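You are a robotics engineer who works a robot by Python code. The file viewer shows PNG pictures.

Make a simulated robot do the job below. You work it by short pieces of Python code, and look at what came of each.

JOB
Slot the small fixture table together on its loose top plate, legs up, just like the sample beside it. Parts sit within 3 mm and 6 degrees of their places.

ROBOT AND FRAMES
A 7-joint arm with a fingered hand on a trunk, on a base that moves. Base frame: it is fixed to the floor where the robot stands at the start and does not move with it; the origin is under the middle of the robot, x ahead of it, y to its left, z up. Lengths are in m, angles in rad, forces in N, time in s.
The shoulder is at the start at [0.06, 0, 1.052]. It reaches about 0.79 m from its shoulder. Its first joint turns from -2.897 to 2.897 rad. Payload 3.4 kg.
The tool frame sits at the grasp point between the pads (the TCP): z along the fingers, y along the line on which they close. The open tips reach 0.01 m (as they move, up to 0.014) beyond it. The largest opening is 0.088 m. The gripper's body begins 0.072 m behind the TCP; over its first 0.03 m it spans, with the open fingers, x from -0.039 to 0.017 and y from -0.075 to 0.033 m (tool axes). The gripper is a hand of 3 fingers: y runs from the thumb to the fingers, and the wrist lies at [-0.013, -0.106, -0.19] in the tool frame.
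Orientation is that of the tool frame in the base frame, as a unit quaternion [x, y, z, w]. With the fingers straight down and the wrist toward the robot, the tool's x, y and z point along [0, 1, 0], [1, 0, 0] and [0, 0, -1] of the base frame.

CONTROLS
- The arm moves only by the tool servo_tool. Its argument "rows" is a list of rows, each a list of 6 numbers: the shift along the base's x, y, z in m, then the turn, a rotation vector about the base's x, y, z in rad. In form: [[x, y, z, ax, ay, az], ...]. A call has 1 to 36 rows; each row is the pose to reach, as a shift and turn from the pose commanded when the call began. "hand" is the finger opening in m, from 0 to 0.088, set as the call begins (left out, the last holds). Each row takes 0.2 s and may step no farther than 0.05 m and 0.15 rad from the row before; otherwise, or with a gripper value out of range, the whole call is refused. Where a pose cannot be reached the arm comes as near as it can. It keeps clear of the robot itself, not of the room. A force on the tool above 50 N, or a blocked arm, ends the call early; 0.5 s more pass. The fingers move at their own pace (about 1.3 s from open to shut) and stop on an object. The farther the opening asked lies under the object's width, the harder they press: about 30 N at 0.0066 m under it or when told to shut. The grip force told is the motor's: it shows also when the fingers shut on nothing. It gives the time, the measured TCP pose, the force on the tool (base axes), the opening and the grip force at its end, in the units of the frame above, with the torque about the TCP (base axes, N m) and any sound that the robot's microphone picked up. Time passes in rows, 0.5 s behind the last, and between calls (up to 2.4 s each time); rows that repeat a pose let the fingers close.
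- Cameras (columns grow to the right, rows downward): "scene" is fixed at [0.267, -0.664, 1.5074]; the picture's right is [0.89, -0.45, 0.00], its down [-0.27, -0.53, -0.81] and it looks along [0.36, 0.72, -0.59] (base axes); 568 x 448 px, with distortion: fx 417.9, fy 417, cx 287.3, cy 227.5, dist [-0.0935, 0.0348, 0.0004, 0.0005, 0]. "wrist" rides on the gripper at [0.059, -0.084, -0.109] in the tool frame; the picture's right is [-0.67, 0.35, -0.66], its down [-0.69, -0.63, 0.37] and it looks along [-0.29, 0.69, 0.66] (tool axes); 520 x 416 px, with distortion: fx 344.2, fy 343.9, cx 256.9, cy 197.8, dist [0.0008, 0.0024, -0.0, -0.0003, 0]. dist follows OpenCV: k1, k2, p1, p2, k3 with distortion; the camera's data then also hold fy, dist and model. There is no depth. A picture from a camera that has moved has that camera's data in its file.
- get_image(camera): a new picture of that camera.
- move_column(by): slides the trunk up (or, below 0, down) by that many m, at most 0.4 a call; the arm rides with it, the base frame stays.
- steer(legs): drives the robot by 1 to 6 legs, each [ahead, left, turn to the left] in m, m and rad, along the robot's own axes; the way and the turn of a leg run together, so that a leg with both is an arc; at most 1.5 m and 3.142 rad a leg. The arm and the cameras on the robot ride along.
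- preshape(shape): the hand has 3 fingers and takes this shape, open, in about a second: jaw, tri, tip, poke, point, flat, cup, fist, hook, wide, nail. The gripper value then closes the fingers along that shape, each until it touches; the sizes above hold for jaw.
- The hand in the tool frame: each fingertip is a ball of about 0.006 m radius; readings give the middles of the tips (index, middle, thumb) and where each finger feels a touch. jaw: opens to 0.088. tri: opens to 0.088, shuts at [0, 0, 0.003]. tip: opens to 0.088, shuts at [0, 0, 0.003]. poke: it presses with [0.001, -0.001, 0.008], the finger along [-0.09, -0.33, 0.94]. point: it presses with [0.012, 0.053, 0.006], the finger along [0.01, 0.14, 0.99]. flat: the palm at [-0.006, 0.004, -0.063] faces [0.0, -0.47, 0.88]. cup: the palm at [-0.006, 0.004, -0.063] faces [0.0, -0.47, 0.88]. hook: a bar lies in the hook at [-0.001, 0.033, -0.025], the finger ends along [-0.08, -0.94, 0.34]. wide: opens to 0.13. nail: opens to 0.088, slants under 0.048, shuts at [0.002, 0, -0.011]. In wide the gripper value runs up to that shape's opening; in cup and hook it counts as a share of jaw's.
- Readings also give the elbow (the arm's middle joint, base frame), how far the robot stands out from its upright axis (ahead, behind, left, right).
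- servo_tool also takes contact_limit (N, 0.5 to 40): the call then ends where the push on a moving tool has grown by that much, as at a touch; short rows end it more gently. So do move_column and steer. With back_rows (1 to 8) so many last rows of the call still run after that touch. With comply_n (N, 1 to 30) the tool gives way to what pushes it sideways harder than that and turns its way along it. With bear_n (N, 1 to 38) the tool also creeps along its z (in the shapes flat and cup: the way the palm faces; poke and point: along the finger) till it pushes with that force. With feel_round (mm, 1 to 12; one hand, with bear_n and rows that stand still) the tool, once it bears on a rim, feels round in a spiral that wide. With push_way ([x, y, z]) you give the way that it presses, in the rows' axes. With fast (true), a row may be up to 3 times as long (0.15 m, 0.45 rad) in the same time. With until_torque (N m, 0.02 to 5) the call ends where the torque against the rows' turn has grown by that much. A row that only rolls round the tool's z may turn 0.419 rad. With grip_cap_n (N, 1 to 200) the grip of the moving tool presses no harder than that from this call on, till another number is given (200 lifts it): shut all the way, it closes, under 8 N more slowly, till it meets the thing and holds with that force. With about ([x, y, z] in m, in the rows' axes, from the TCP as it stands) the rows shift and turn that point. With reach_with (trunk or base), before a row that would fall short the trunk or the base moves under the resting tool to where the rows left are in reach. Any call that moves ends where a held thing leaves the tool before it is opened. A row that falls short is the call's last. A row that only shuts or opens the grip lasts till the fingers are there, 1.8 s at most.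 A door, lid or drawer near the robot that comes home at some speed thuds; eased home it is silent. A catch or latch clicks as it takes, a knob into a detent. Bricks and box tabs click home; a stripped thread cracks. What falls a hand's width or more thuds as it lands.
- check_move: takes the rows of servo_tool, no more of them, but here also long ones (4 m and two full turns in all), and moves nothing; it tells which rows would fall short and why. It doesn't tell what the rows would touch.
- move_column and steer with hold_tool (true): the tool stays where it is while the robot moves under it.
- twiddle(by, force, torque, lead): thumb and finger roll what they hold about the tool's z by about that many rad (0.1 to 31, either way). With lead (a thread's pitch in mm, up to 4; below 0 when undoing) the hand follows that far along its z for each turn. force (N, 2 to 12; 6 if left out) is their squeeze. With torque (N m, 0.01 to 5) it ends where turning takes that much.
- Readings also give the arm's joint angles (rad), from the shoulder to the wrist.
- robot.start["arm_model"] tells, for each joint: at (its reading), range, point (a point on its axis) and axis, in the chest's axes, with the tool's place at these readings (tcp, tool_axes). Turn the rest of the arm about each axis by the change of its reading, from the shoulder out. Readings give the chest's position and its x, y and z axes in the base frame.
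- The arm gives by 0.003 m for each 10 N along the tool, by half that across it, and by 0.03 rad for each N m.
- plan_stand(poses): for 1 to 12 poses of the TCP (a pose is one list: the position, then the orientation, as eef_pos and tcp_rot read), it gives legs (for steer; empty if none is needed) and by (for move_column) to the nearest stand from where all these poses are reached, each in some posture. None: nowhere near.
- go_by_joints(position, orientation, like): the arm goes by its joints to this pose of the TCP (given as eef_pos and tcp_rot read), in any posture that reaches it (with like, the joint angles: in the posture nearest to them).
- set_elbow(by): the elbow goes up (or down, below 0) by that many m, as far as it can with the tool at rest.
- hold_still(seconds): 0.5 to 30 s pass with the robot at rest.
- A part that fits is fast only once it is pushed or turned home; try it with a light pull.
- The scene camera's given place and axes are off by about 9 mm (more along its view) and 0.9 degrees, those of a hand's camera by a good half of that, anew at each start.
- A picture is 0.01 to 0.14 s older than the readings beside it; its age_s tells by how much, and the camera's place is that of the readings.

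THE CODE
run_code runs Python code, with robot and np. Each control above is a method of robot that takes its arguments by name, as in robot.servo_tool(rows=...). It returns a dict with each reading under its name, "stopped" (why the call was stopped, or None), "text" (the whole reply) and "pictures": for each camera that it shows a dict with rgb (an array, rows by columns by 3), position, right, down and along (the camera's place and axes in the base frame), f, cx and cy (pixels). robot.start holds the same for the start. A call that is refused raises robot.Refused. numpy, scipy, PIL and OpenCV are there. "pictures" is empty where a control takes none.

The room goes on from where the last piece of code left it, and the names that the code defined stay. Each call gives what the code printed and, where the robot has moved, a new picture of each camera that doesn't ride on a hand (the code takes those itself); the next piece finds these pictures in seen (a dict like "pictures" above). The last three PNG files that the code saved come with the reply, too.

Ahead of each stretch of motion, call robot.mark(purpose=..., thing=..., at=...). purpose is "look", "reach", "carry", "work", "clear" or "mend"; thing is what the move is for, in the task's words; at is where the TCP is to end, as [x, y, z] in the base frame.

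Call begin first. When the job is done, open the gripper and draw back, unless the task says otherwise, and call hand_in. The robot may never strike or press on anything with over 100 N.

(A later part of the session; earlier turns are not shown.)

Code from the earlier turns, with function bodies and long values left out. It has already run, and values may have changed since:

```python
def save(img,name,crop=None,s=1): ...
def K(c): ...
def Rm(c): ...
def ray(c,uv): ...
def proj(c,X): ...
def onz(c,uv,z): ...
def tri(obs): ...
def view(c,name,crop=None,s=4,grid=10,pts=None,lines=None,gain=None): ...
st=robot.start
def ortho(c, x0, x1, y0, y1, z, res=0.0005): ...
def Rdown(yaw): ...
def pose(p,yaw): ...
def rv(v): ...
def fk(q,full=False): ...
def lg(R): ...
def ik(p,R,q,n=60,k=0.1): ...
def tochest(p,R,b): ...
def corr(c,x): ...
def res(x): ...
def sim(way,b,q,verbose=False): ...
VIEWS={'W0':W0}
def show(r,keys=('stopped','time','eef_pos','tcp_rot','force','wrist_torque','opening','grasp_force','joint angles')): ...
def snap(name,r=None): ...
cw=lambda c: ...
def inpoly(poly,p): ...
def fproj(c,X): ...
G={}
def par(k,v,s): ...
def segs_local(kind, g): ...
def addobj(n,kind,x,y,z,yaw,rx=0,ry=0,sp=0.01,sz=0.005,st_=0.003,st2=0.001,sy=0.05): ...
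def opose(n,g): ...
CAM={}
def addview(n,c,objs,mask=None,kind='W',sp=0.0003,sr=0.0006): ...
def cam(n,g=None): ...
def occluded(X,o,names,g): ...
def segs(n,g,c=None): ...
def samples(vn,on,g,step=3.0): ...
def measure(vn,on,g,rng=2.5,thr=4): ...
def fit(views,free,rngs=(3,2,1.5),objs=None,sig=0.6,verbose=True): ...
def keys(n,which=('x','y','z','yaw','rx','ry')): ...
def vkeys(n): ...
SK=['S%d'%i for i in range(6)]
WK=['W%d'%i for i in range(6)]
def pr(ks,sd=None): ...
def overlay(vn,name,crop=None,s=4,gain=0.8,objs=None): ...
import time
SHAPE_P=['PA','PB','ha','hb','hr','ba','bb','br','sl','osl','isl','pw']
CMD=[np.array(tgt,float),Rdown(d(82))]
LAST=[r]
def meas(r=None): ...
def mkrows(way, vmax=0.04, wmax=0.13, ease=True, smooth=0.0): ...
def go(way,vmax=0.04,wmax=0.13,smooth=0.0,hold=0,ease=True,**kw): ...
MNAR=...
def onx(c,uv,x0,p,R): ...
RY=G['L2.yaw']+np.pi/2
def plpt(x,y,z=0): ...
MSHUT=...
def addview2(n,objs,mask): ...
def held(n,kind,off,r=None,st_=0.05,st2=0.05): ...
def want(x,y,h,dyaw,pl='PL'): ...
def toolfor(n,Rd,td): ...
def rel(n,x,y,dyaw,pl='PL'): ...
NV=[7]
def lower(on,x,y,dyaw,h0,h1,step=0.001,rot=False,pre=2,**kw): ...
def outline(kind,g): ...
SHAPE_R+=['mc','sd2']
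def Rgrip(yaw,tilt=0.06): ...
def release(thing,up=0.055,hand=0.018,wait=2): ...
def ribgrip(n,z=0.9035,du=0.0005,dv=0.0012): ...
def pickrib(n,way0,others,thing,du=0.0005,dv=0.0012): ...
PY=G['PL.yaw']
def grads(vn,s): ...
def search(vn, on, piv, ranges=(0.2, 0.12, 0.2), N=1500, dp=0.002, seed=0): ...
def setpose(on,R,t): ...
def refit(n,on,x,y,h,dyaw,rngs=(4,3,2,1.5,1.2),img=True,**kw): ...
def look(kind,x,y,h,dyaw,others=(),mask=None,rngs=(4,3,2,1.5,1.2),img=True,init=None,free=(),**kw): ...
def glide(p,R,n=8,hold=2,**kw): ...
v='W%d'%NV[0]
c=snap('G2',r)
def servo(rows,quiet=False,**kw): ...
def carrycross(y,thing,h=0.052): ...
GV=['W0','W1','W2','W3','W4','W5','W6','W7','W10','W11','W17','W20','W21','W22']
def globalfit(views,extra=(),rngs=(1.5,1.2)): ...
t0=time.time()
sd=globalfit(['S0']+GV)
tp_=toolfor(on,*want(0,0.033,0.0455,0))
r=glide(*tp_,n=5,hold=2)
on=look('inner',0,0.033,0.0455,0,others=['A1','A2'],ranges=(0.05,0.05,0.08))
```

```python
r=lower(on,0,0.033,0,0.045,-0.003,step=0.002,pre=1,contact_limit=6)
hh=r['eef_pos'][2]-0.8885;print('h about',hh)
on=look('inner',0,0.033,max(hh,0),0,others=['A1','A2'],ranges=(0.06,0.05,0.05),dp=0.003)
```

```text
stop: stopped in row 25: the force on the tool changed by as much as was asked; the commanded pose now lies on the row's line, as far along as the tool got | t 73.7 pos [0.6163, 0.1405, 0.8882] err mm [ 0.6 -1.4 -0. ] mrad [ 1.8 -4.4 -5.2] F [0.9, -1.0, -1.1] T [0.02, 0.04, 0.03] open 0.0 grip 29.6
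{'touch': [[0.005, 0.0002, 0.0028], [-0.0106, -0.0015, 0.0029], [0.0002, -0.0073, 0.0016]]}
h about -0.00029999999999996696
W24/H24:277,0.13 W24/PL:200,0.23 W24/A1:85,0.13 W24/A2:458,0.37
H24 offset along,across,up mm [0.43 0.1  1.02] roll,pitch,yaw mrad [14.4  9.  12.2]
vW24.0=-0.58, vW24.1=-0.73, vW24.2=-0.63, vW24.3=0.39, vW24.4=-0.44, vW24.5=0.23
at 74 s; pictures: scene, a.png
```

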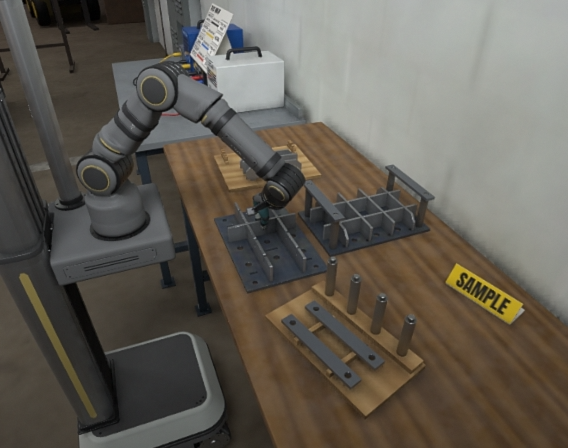

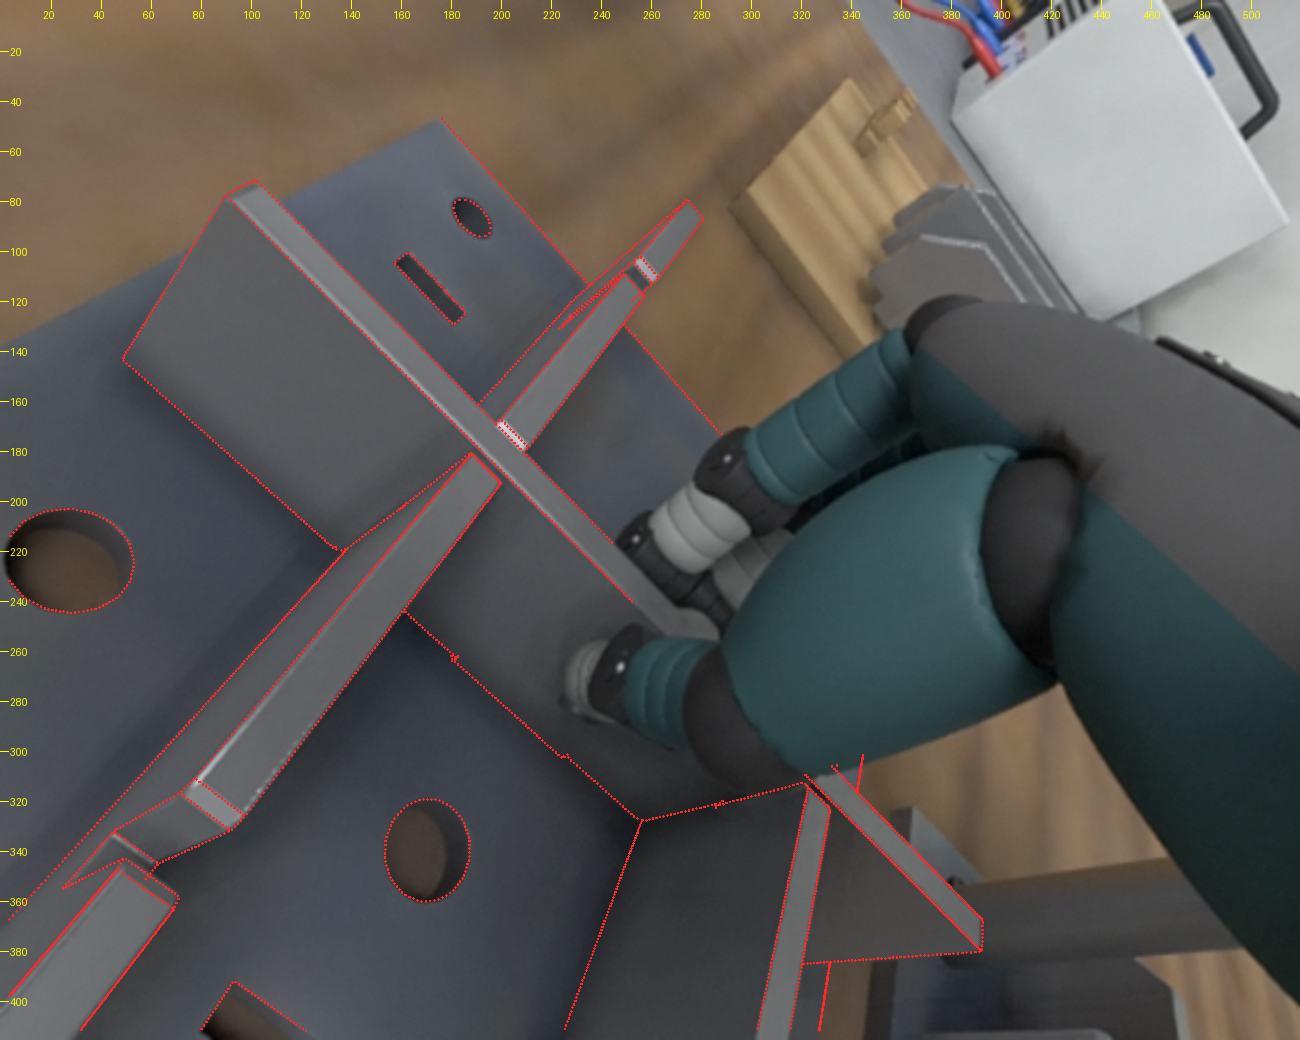

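```python
def press(thing,dz=0.0025):
    robot.mark(purpose='work',thing=thing,at=list(map(float,CMD[0]-[0,0,dz])))
    return servo([[0,0,-dz*f,0,0,0] for f in(0.5,1,1)])
PLACED=['A1','A2']
def after(name,kind,x,y,dyaw,h=0,img='c.png'):
    addobj(name,kind,*want(x,y,h,dyaw)[1],G['PL.yaw']+dyaw,st_=0.02,st2=0.01,sp=0.001,sz=0.002,sy=0.01)
    PLACED.append(name)
    v='W%d'%NV[0];NV[0]+=1;snap(v,LAST[0]);addview2(v,PLACED+['PL'],MNAR+MSHUT)
    fit([v],vkeys(v)+keys(name),rngs=(5,4,3,2,1.5,1.2));rel(name,x,y,dyaw);pr(vkeys(v))
    overlay(v,img,(0,0,520,416),2.5);return v
press('plain cross rib')
r=release('plain cross rib',wait=2)
v=after('B3','inner',0,0.033,0)
r=pickrib('C3',[([0.65,0.25,0.975],Rgrip(RY))],['C2'],'chamfered cross rib')
print(r['fingertips'])
```

```text
stop:  | t 74.3 pos [0.6163, 0.1405, 0.8878] err mm [ 0.6 -1.4  2.1] mrad [ 1.8 -6.4 -5.3] F [0.6, -1.7, 4.6] T [-0.01, 0.01, 0.01] open 0.0 grip 30.1
{'touch': [[0.005, -0.0002, 0.003], [-0.0105, -0.0008, 0.0029], [-0.0002, -0.0074, 0.0023]]}
stop:  | t 76.0 pos [0.6166, 0.1439, 0.9392] err mm [ 0.9  2.  -1.5] mrad [ 1.8 -4.4 -5.2] F [0.4, -0.2, -0.7] T [-0.01, -0.01, 0.0] open 0.0195 grip 0.1
W25/A1:67,0.17 W25/A2:334,0.23 W25/B3:308,0.13 W25/PL:453,0.10
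B3 offset along,across,up mm [0.02 0.27 0.63] roll,pitch,yaw mrad [ 7.7 -0.   3.2]
vW25.0=-0.97, vW25.1=0.92, vW25.2=-0.71, vW25.3=0.08, vW25.4=0.95, vW25.5=0.80
stop:  | t 79.5 pos [0.7817, 0.4639, 0.9333] err mm [ 0.9 -0.  -0.2] mrad [ 0.3  2.2 -0.7] F [-0.3, 0.0, 0.8] T [0.02, 0.0, 0.03] open 0.0195 grip 0.2
W26/C3:332,0.22 W26/C2:313,0.11
vW26.0=0.70, vW26.1=0.22, vW26.2=-0.16, vW26.3=1.19, vW26.4=0.12, vW26.5=0.94
stop:  | t 81.1 pos [0.7835, 0.4647, 0.9036] err mm [2.7 0.8 0.1] mrad [ 0.3  2.2 -0.7] F [-1.2, 0.6, 0.4] T [0.01, 0.0, -0.04] open 0.0195 grip 0.0
stop:  | t 82.7 pos [0.782, 0.4644, 0.9028] err mm [ 1.2  0.5 -0.7] mrad [ 0.3  2.2 -0.7] F [-0.24, -0.24, 0.4] T [0.03, -0.02, 0.01] open 0.0017 grip 30.1
{'touch': [[0.0049, 0.0012, 0.0024], [-0.0086, 0.0013, 0.0032], [0.0, -0.0049, 0.0016]]}
[[0.0047, 0.0044, 0.0025], [-0.0088, 0.004, 0.0027], [0.0003, -0.0076, 0.0021]]
at 83 s; pictures: scene, c.png, b.png
```

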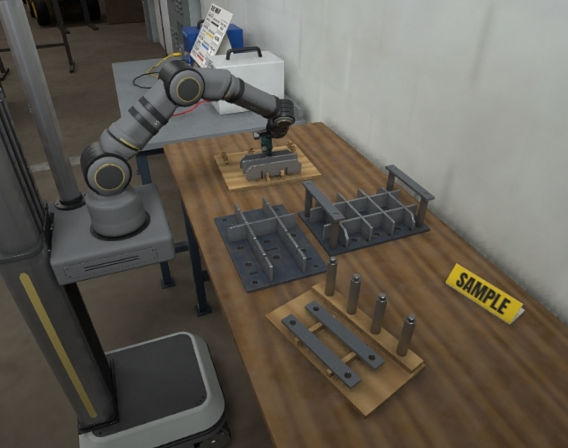

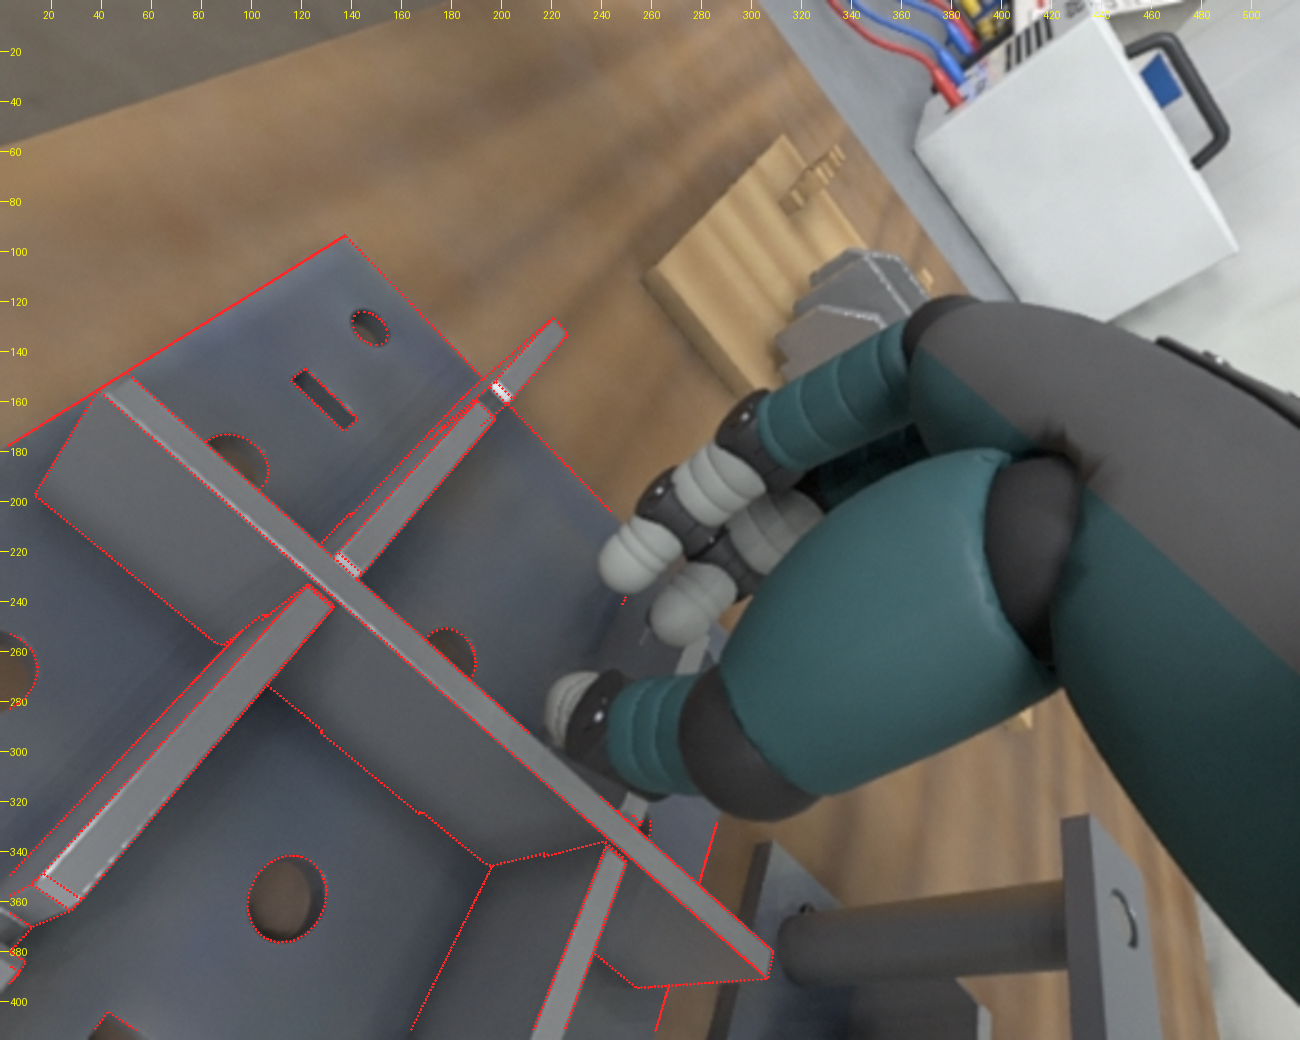

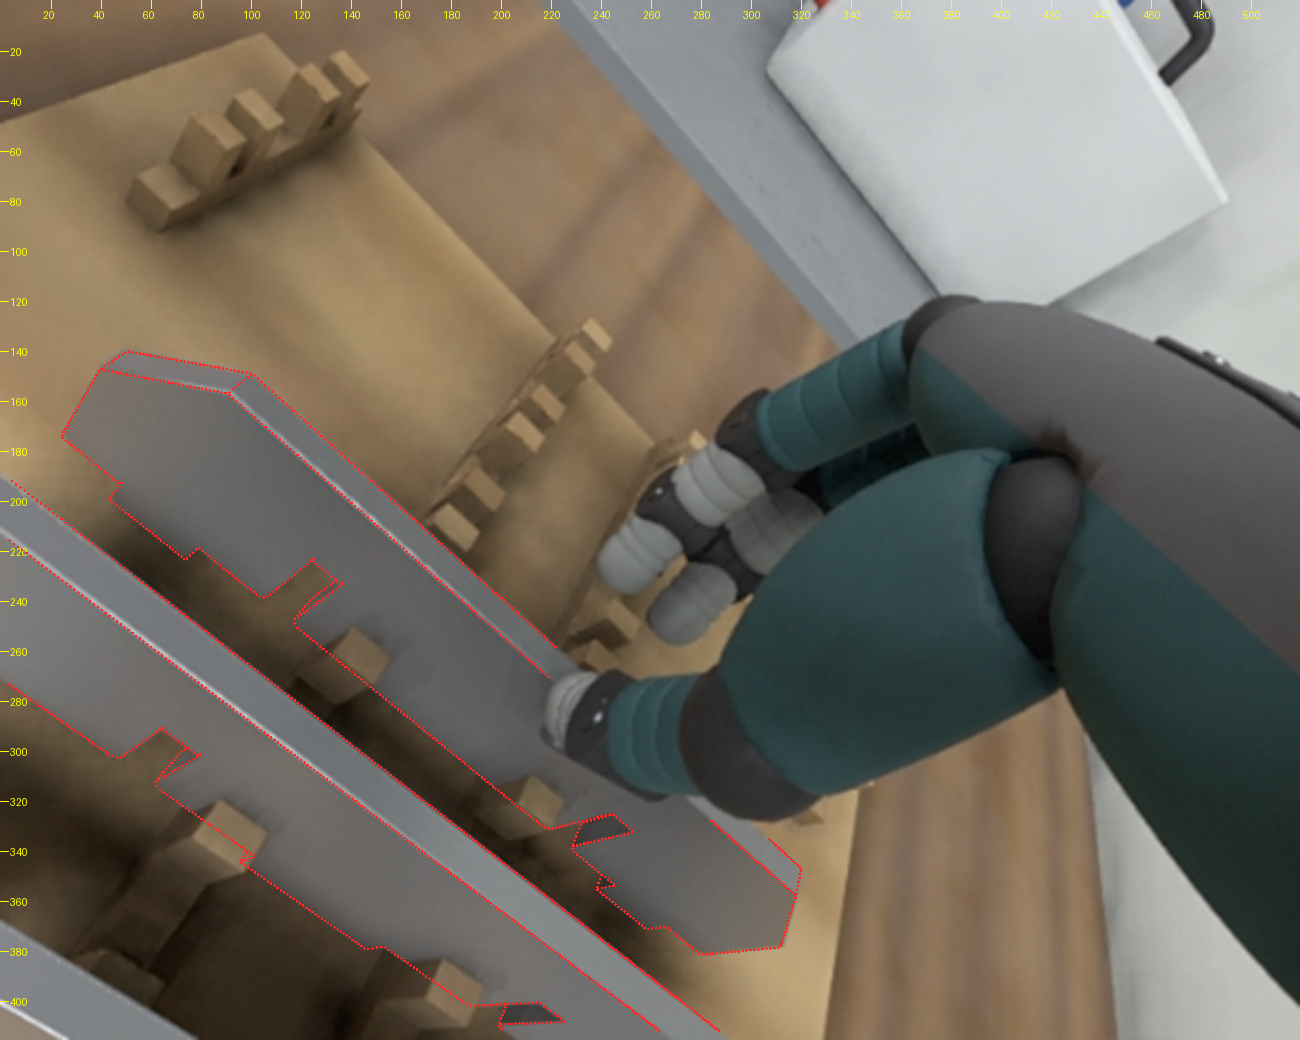

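```python
CMD[0]=CMD[0]+np.array([0.0009,0,0])
def err(on,x,y,dyaw):
    Rd,td=want(x,y,0,dyaw);Rh,th=opose(on,G);return Rd.T@(th-td),lg(Rd.T@Rh)
carrycross(0.099,'chamfered cross rib')
on=look('outer',0,0.099,0.052,0,others=PLACED)
e,a=err(on,0,0.099,0)
if np.abs(a).max()<0.08 and np.abs(e[:2]).max()<0.005:
    r=glide(*toolfor(on,*want(0,0.099,0.0455,0)),n=5,hold=2)
    on=look('outer',0,0.099,0.0455,0,others=PLACED,ranges=(0.05,0.05,0.08))
```

```text
16 every row is in reach
fingertips at the last pose, as now bent (base frame): [[0.618, 0.21, 0.939], [0.633, 0.209, 0.938], [0.622, 0.198, 0.938]]
stop:  | t 86.7 pos [0.6251, 0.2072, 0.9414] err mm [2.  1.3 0.7] mrad [-0.8  1.6 -4.5] F [-0.2, -0.3, -3.67] T [-0.03, 0.0, 0.03] open 0.0009 grip 30.2
{'touch': [[0.0052, 0.0011, 0.0025], [-0.0092, -0.0004, 0.0029], [0.0002, -0.0054, 0.0018]]}
[0.387, 0.37, -0.108, 1.845, 0.677, 1.377, -2.349] [[0.0047, 0.0035, 0.0032], [-0.0105, 0.0042, 0.0035], [0.0003, -0.0076, 0.0021]]
W27/H27:372,0.20 W27/PL:177,0.17 W27/A1:79,0.19 W27/A2:214,0.25 W27/B3:69,0.22
H27 offset along,across,up mm [-0.49  2.01 52.66] roll,pitch,yaw mrad [  7.2 -25.4 -80.9]
vW27.0=-0.40, vW27.1=-0.05, vW27.2=-1.02, vW27.3=-0.12, vW27.4=0.29, vW27.5=-0.27
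at 87 s; pictures: scene, a.png
```

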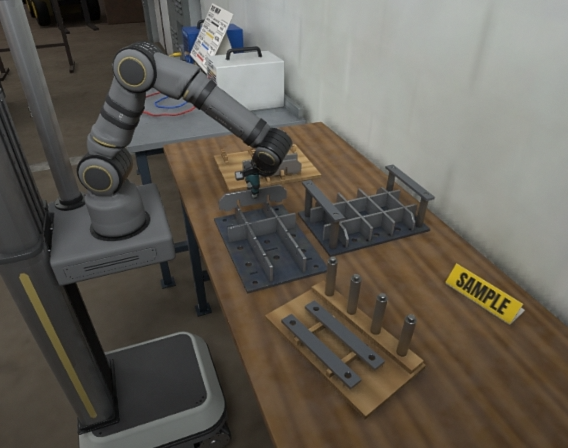

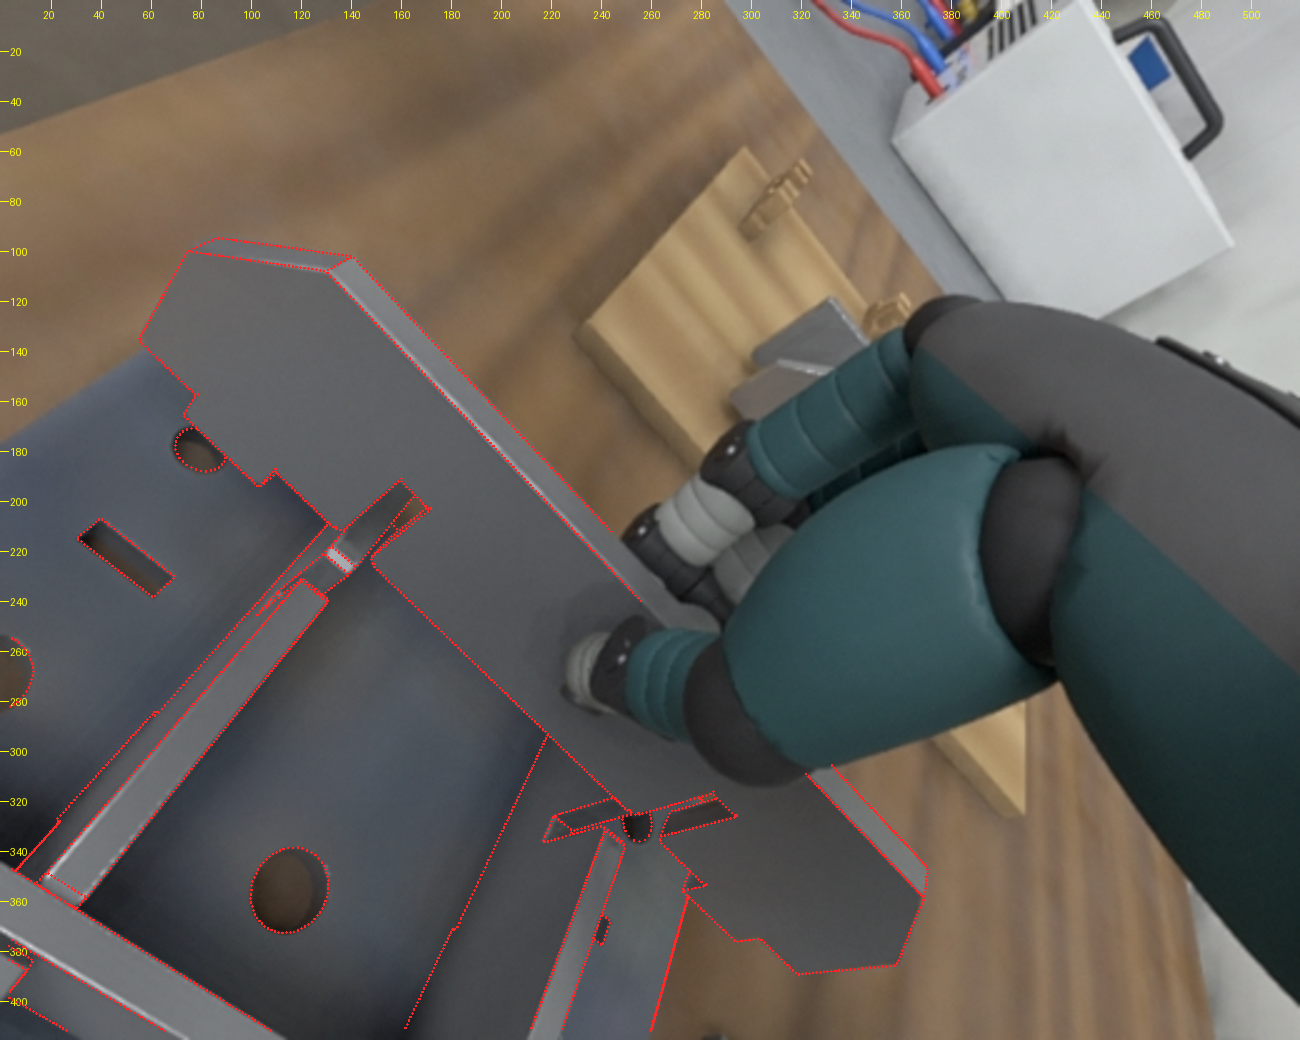

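```python
r=glide(*toolfor(on,*want(0,0.099,0.0465,0)),n=7,hold=2)
on=look('outer',0,0.099,0.0465,0,others=PLACED,ranges=(0.05,0.05,0.1))
```

```text
stop:  | t 88.6 pos [0.6244, 0.2052, 0.9362] err mm [0.1 1.1 1.7] mrad [-3.  -1.2 -2.3] F [-0.03, -0.19, -3.48] T [0.02, -0.01, 0.01] open 0.0008 grip 29.9
{'touch': [[0.005, 0.0016, 0.0022], [-0.0091, -0.0006, 0.0029], [-0.0001, -0.005, 0.002]]}
W28/H28:389,0.19 W28/PL:215,0.18 W28/A1:68,0.13 W28/A2:184,0.35 W28/B3:100,0.17
H28 offset along,across,up mm [ 0.34 -0.88 46.89] roll,pitch,yaw mrad [-1.8 -7.7  7.7]
vW28.0=-0.70, vW28.1=-0.10, vW28.2=-1.11, vW28.3=-0.01, vW28.4=0.19, vW28.5=0.28
at 89 s; pictures: scene, a.png
```

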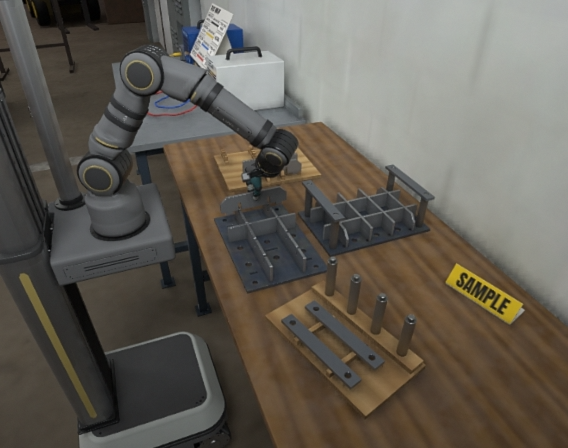

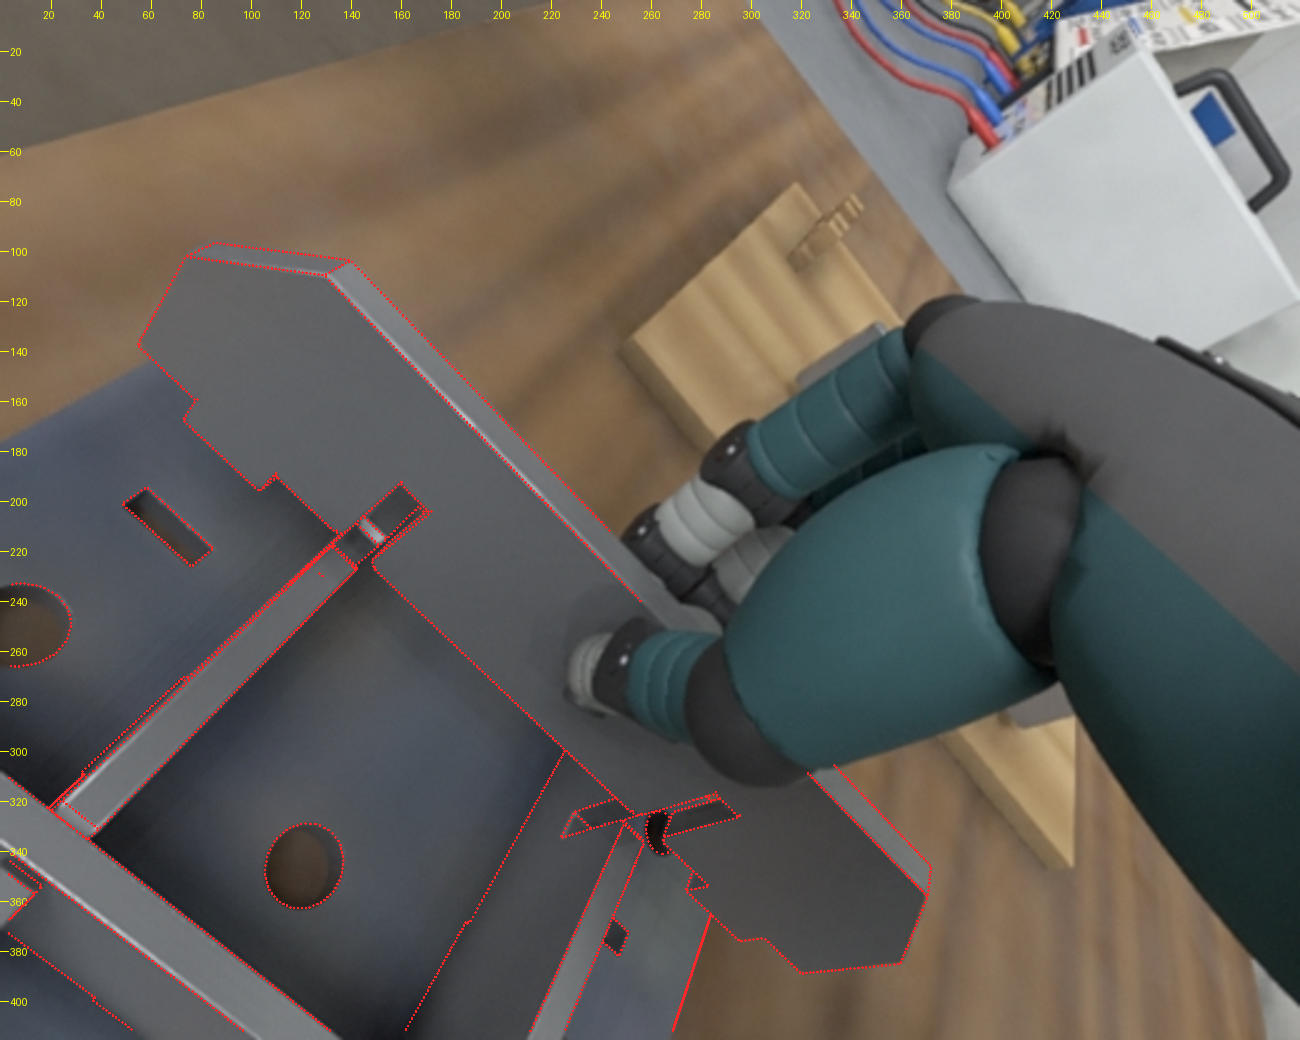

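```python
r=lower(on,0,0.0992,0,0.0455,-0.003,step=0.002,pre=1,rot=True,contact_limit=7)
hh=r['eef_pos'][2]-0.8885;print('h about',hh)
on=look('outer',0,0.099,max(hh,0),0,others=PLACED,ranges=(0.06,0.05,0.05),dp=0.003)
```

```text
stop: stopped in row 16: the force on the tool changed by as much as was asked; the commanded pose now lies on the row's line, as far along as the tool got | t 92.4 pos [0.6248, 0.204, 0.91] err mm [ 0.5 -1.1  0. ] mrad [-1.6  1.5 -2.4] F [-1.5, -0.1, -2.3] T [0.0, -0.02, 0.03] open 0.0009 grip 29.8
{'touch': [[0.0037, 0.0008, 0.0014], [-0.009, 0.0011, 0.0025], [-0.0006, -0.0047, 0.0023]]}
h about 0.021500000000000075
W29/H29:299,0.16 W29/PL:108,0.30 W29/A1:80,0.16 W29/A2:209,0.42 W29/B3:130,0.28
H29 offset along,across,up mm [ 0.24 -1.73 23.3 ] roll,pitch,yaw mrad [-2.4  1.  84.3]
vW29.0=-0.20, vW29.1=-0.80, vW29.2=-0.43, vW29.3=0.38, vW29.4=0.36, vW29.5=0.52
at 92 s; pictures: scene, a.png
```

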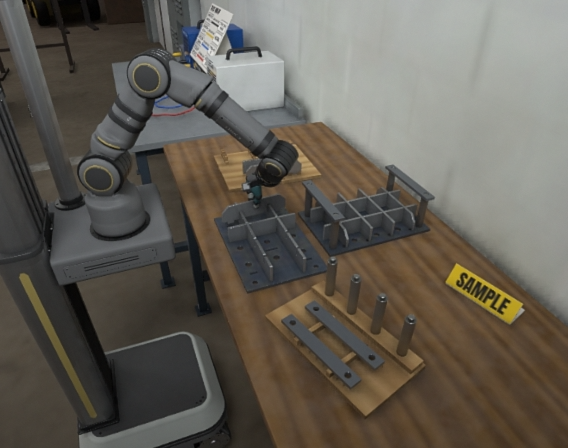

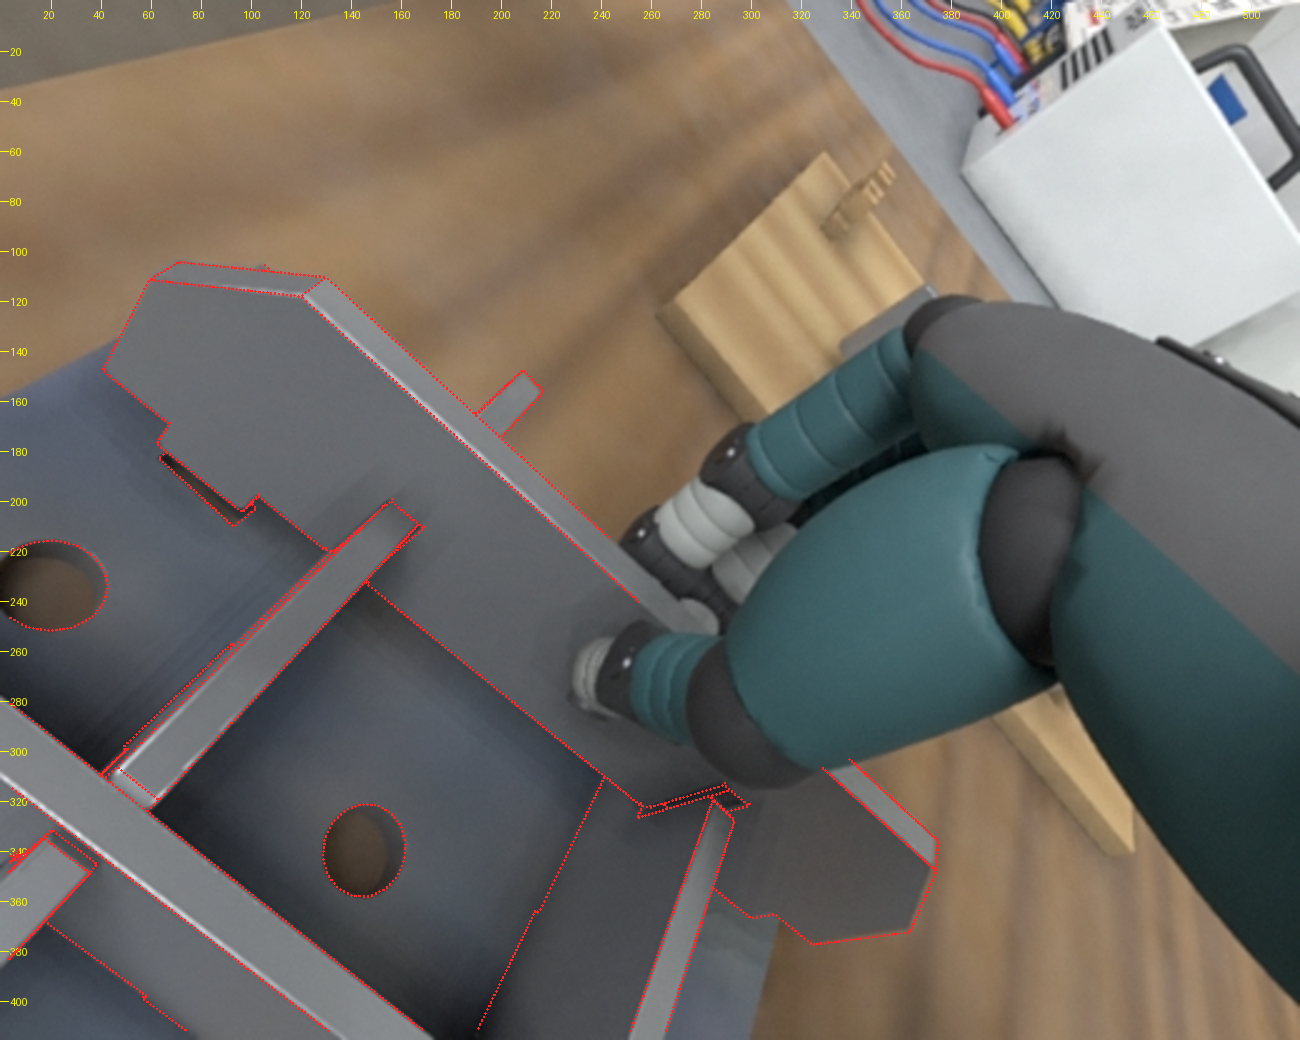

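```python
robot.mark(purpose='mend',thing='chamfered cross rib',at=list(map(float,plpt(0,0.099,0.030))))
r=glide(*toolfor(on,*want(0.0002,0.0992,0.0245,0)),n=7,hold=2)
on=look('outer',0,0.099,0.0245,0,others=PLACED,ranges=(0.05,0.05,0.1))
```

```text
stop:  | t 94.9 pos [0.6244, 0.2071, 0.9109] err mm [-0.1  0.3 -0.3] mrad [-5.2  0.  -2.2] F [0.07, -0.11, -3.5] T [0.04, -0.02, 0.04] open 0.0012 grip 29.5
{'touch': [[0.0033, 0.0006, 0.0019], [-0.0091, 0.0017, 0.0029], [-0.0002, -0.0052, 0.0018]]}
W30/H30:332,0.19 W30/PL:89,0.15 W30/A1:83,0.16 W30/A2:241,0.34 W30/B3:106,0.35
H30 offset along,across,up mm [ 0.13  0.52 23.26] roll,pitch,yaw mrad [-8.4 -0.1 -6.7]
vW30.0=-0.71, vW30.1=-0.36, vW30.2=-0.24, vW30.3=0.59, vW30.4=-0.38, vW30.5=1.21
at 95 s; pictures: scene, a.png
```

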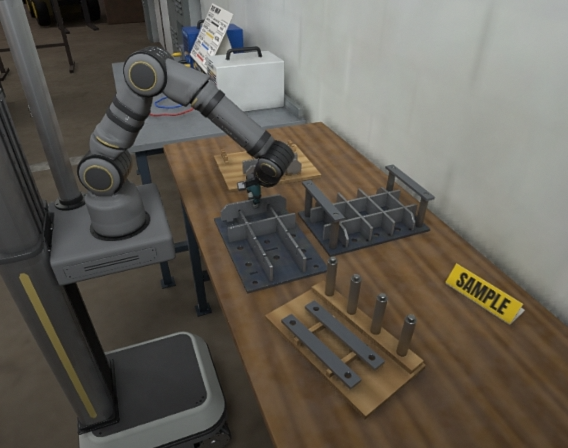

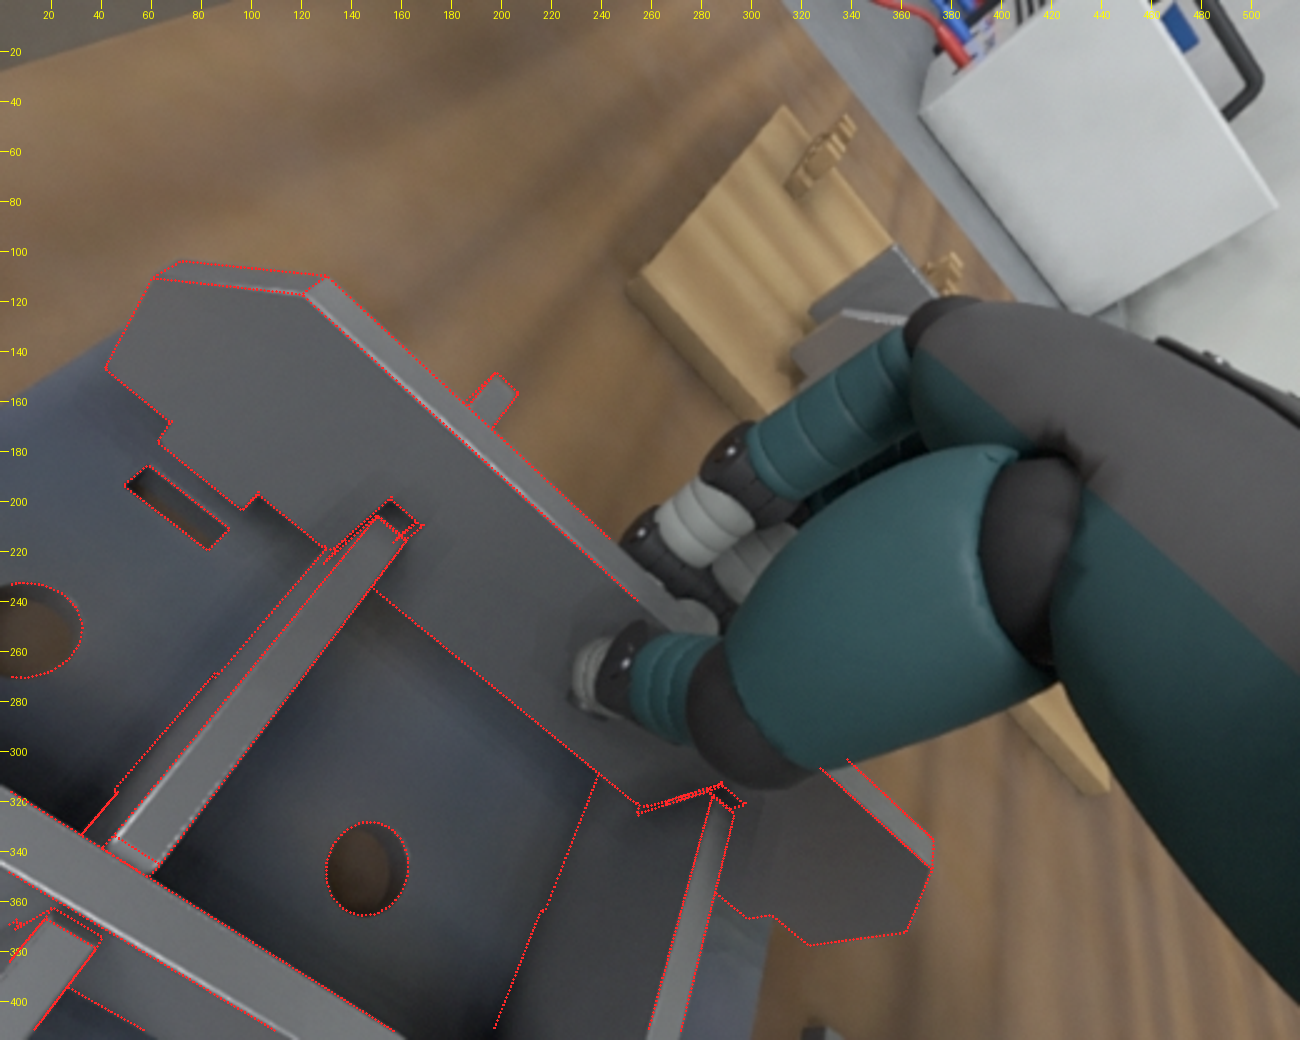

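```python
robot.mark(purpose='carry',thing='chamfered cross rib',at=list(map(float,plpt(0,0.099,0.030))))
r=lower(on,0.0001,0.0993,0,0.0228,-0.004,step=0.002,pre=0,contact_limit=8)
hh=r['eef_pos'][2]-0.8875;print('h about',hh)
on=look('outer',0,0.099,max(hh,0),0,others=PLACED,ranges=(0.06,0.05,0.05),dp=0.003)
```

```text
stop: stopped in row 6: the force on the tool changed by as much as was asked; the commanded pose now lies on the row's line, as far along as the tool got | t 96.6 pos [0.6249, 0.2062, 0.9054] err mm [ 0.4 -0.4  0. ] mrad [-5.2 -0.  -0.3] F [2.5, -1.1, -0.9] T [0.0, 0.02, 0.03] open 0.0012 grip 30.4
{'touch': [[0.0038, 0.0011, 0.002], [-0.0086, 0.0006, 0.0013], [-0.0005, -0.0052, 0.0021]]}
h about 0.017900000000000027
W31/H31:318,0.18 W31/PL:98,0.32 W31/A1:74,0.08 W31/A2:216,0.26 W31/B3:116,0.31
H31 offset along,across,up mm [-0.97 -0.28 19.77] roll,pitch,yaw mrad [-1.9 57.5 -1.9]
vW31.0=-0.28, vW31.1=-0.18, vW31.2=0.17, vW31.3=-0.51, vW31.4=-1.13, vW31.5=-0.89
at 97 s; pictures: scene, a.png
```

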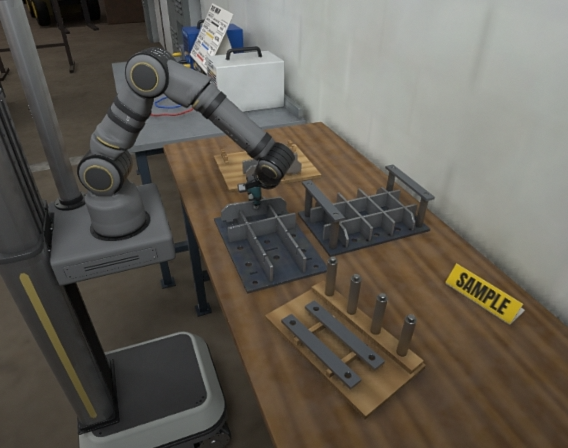

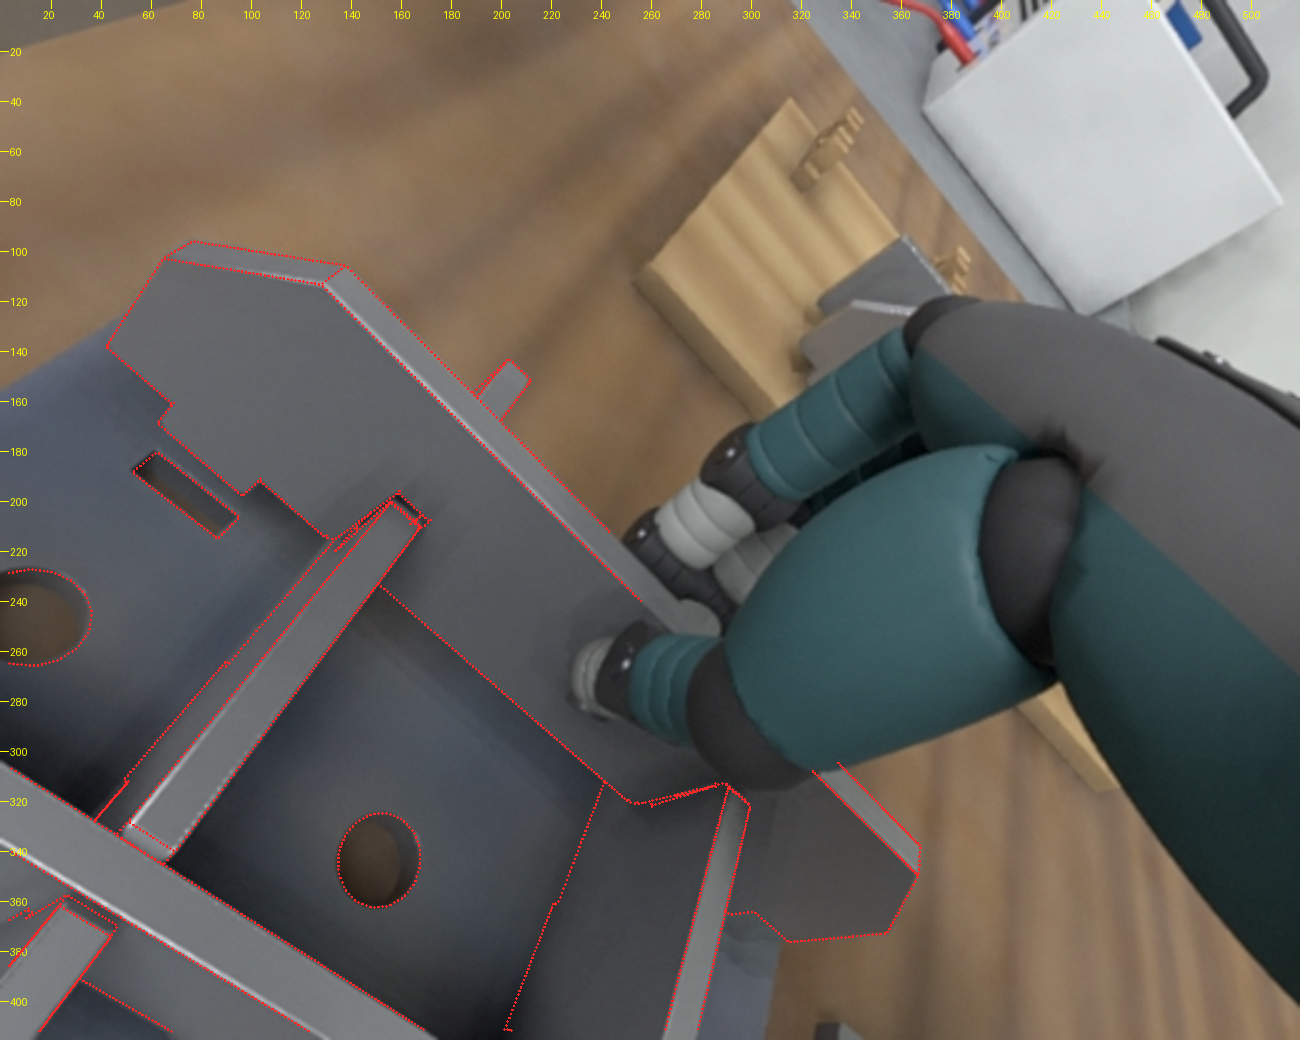

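```python
robot.mark(purpose='mend',thing='chamfered cross rib',at=list(map(float,plpt(0,0.099,0.030))))
r=glide(*toolfor(on,*want(0.0003,0.0992,0.0222,0)),n=5,hold=1)
on=look('outer',0,0.099,0.022,0,others=PLACED,ranges=(0.05,0.08,0.06),free=keys('A2')+keys('A1')+keys('B3'))
rel('A2',-0.04,0,-np.pi/2);rel('A1',0.04,0,-np.pi/2)
view(VIEWS['W%d'%(NV[0]-1)],'b.png',(110,180,200,260),12,gain=0.7)
```

```text
stop:  | t 97.9 pos [0.6244, 0.2076, 0.9094] err mm [0.2 0.5 1.5] mrad [-0.7  1.2 -0.4] F [0.2, -0.7, -2.6] T [0.02, 0.05, 0.04] open 0.0012 grip 29.9
{'touch': [[0.0047, 0.0014, 0.002], [-0.0091, 0.001, 0.0018], [-0.0008, -0.0051, 0.0019]]}
W32/H32:327,0.18 W32/PL:90,0.19 W32/A1:74,0.08 W32/A2:242,0.24 W32/B3:98,0.06
H32 offset along,across,up mm [-0.33  0.28 22.  ] roll,pitch,yaw mrad [-0.5 -2.4  7.3]
vW32.0=0.26, vW32.1=-0.37, vW32.2=-0.40, vW32.3=0.87, vW32.4=0.35, vW32.5=0.59, A2.x=574.16, A2.y=109.97, A2.z=858.71, A2.yaw=-1659.08, A2.rx=3.27, A2.ry=-0.45, A1.x=653.59, A1.y=103.23, A1.z=859.27, A1.yaw=-1661.40, A1.rx=-0.98, A1.ry=0.04, B3.x=616.82, B3.y=139.21, B3.z=857.56, B3.yaw=-89.08, B3.rx=-4.84, B3.ry=-1.39
A2 offset along,across,up mm [-0.16  0.3   0.02] roll,pitch,yaw mrad [ 3.3 -0.4  3.3]
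A1 offset along,across,up mm [-0.72  0.01  0.59] roll,pitch,yaw mrad [-1.  0.  1.]
at 98 s; pictures: scene, a.png, b.png
```

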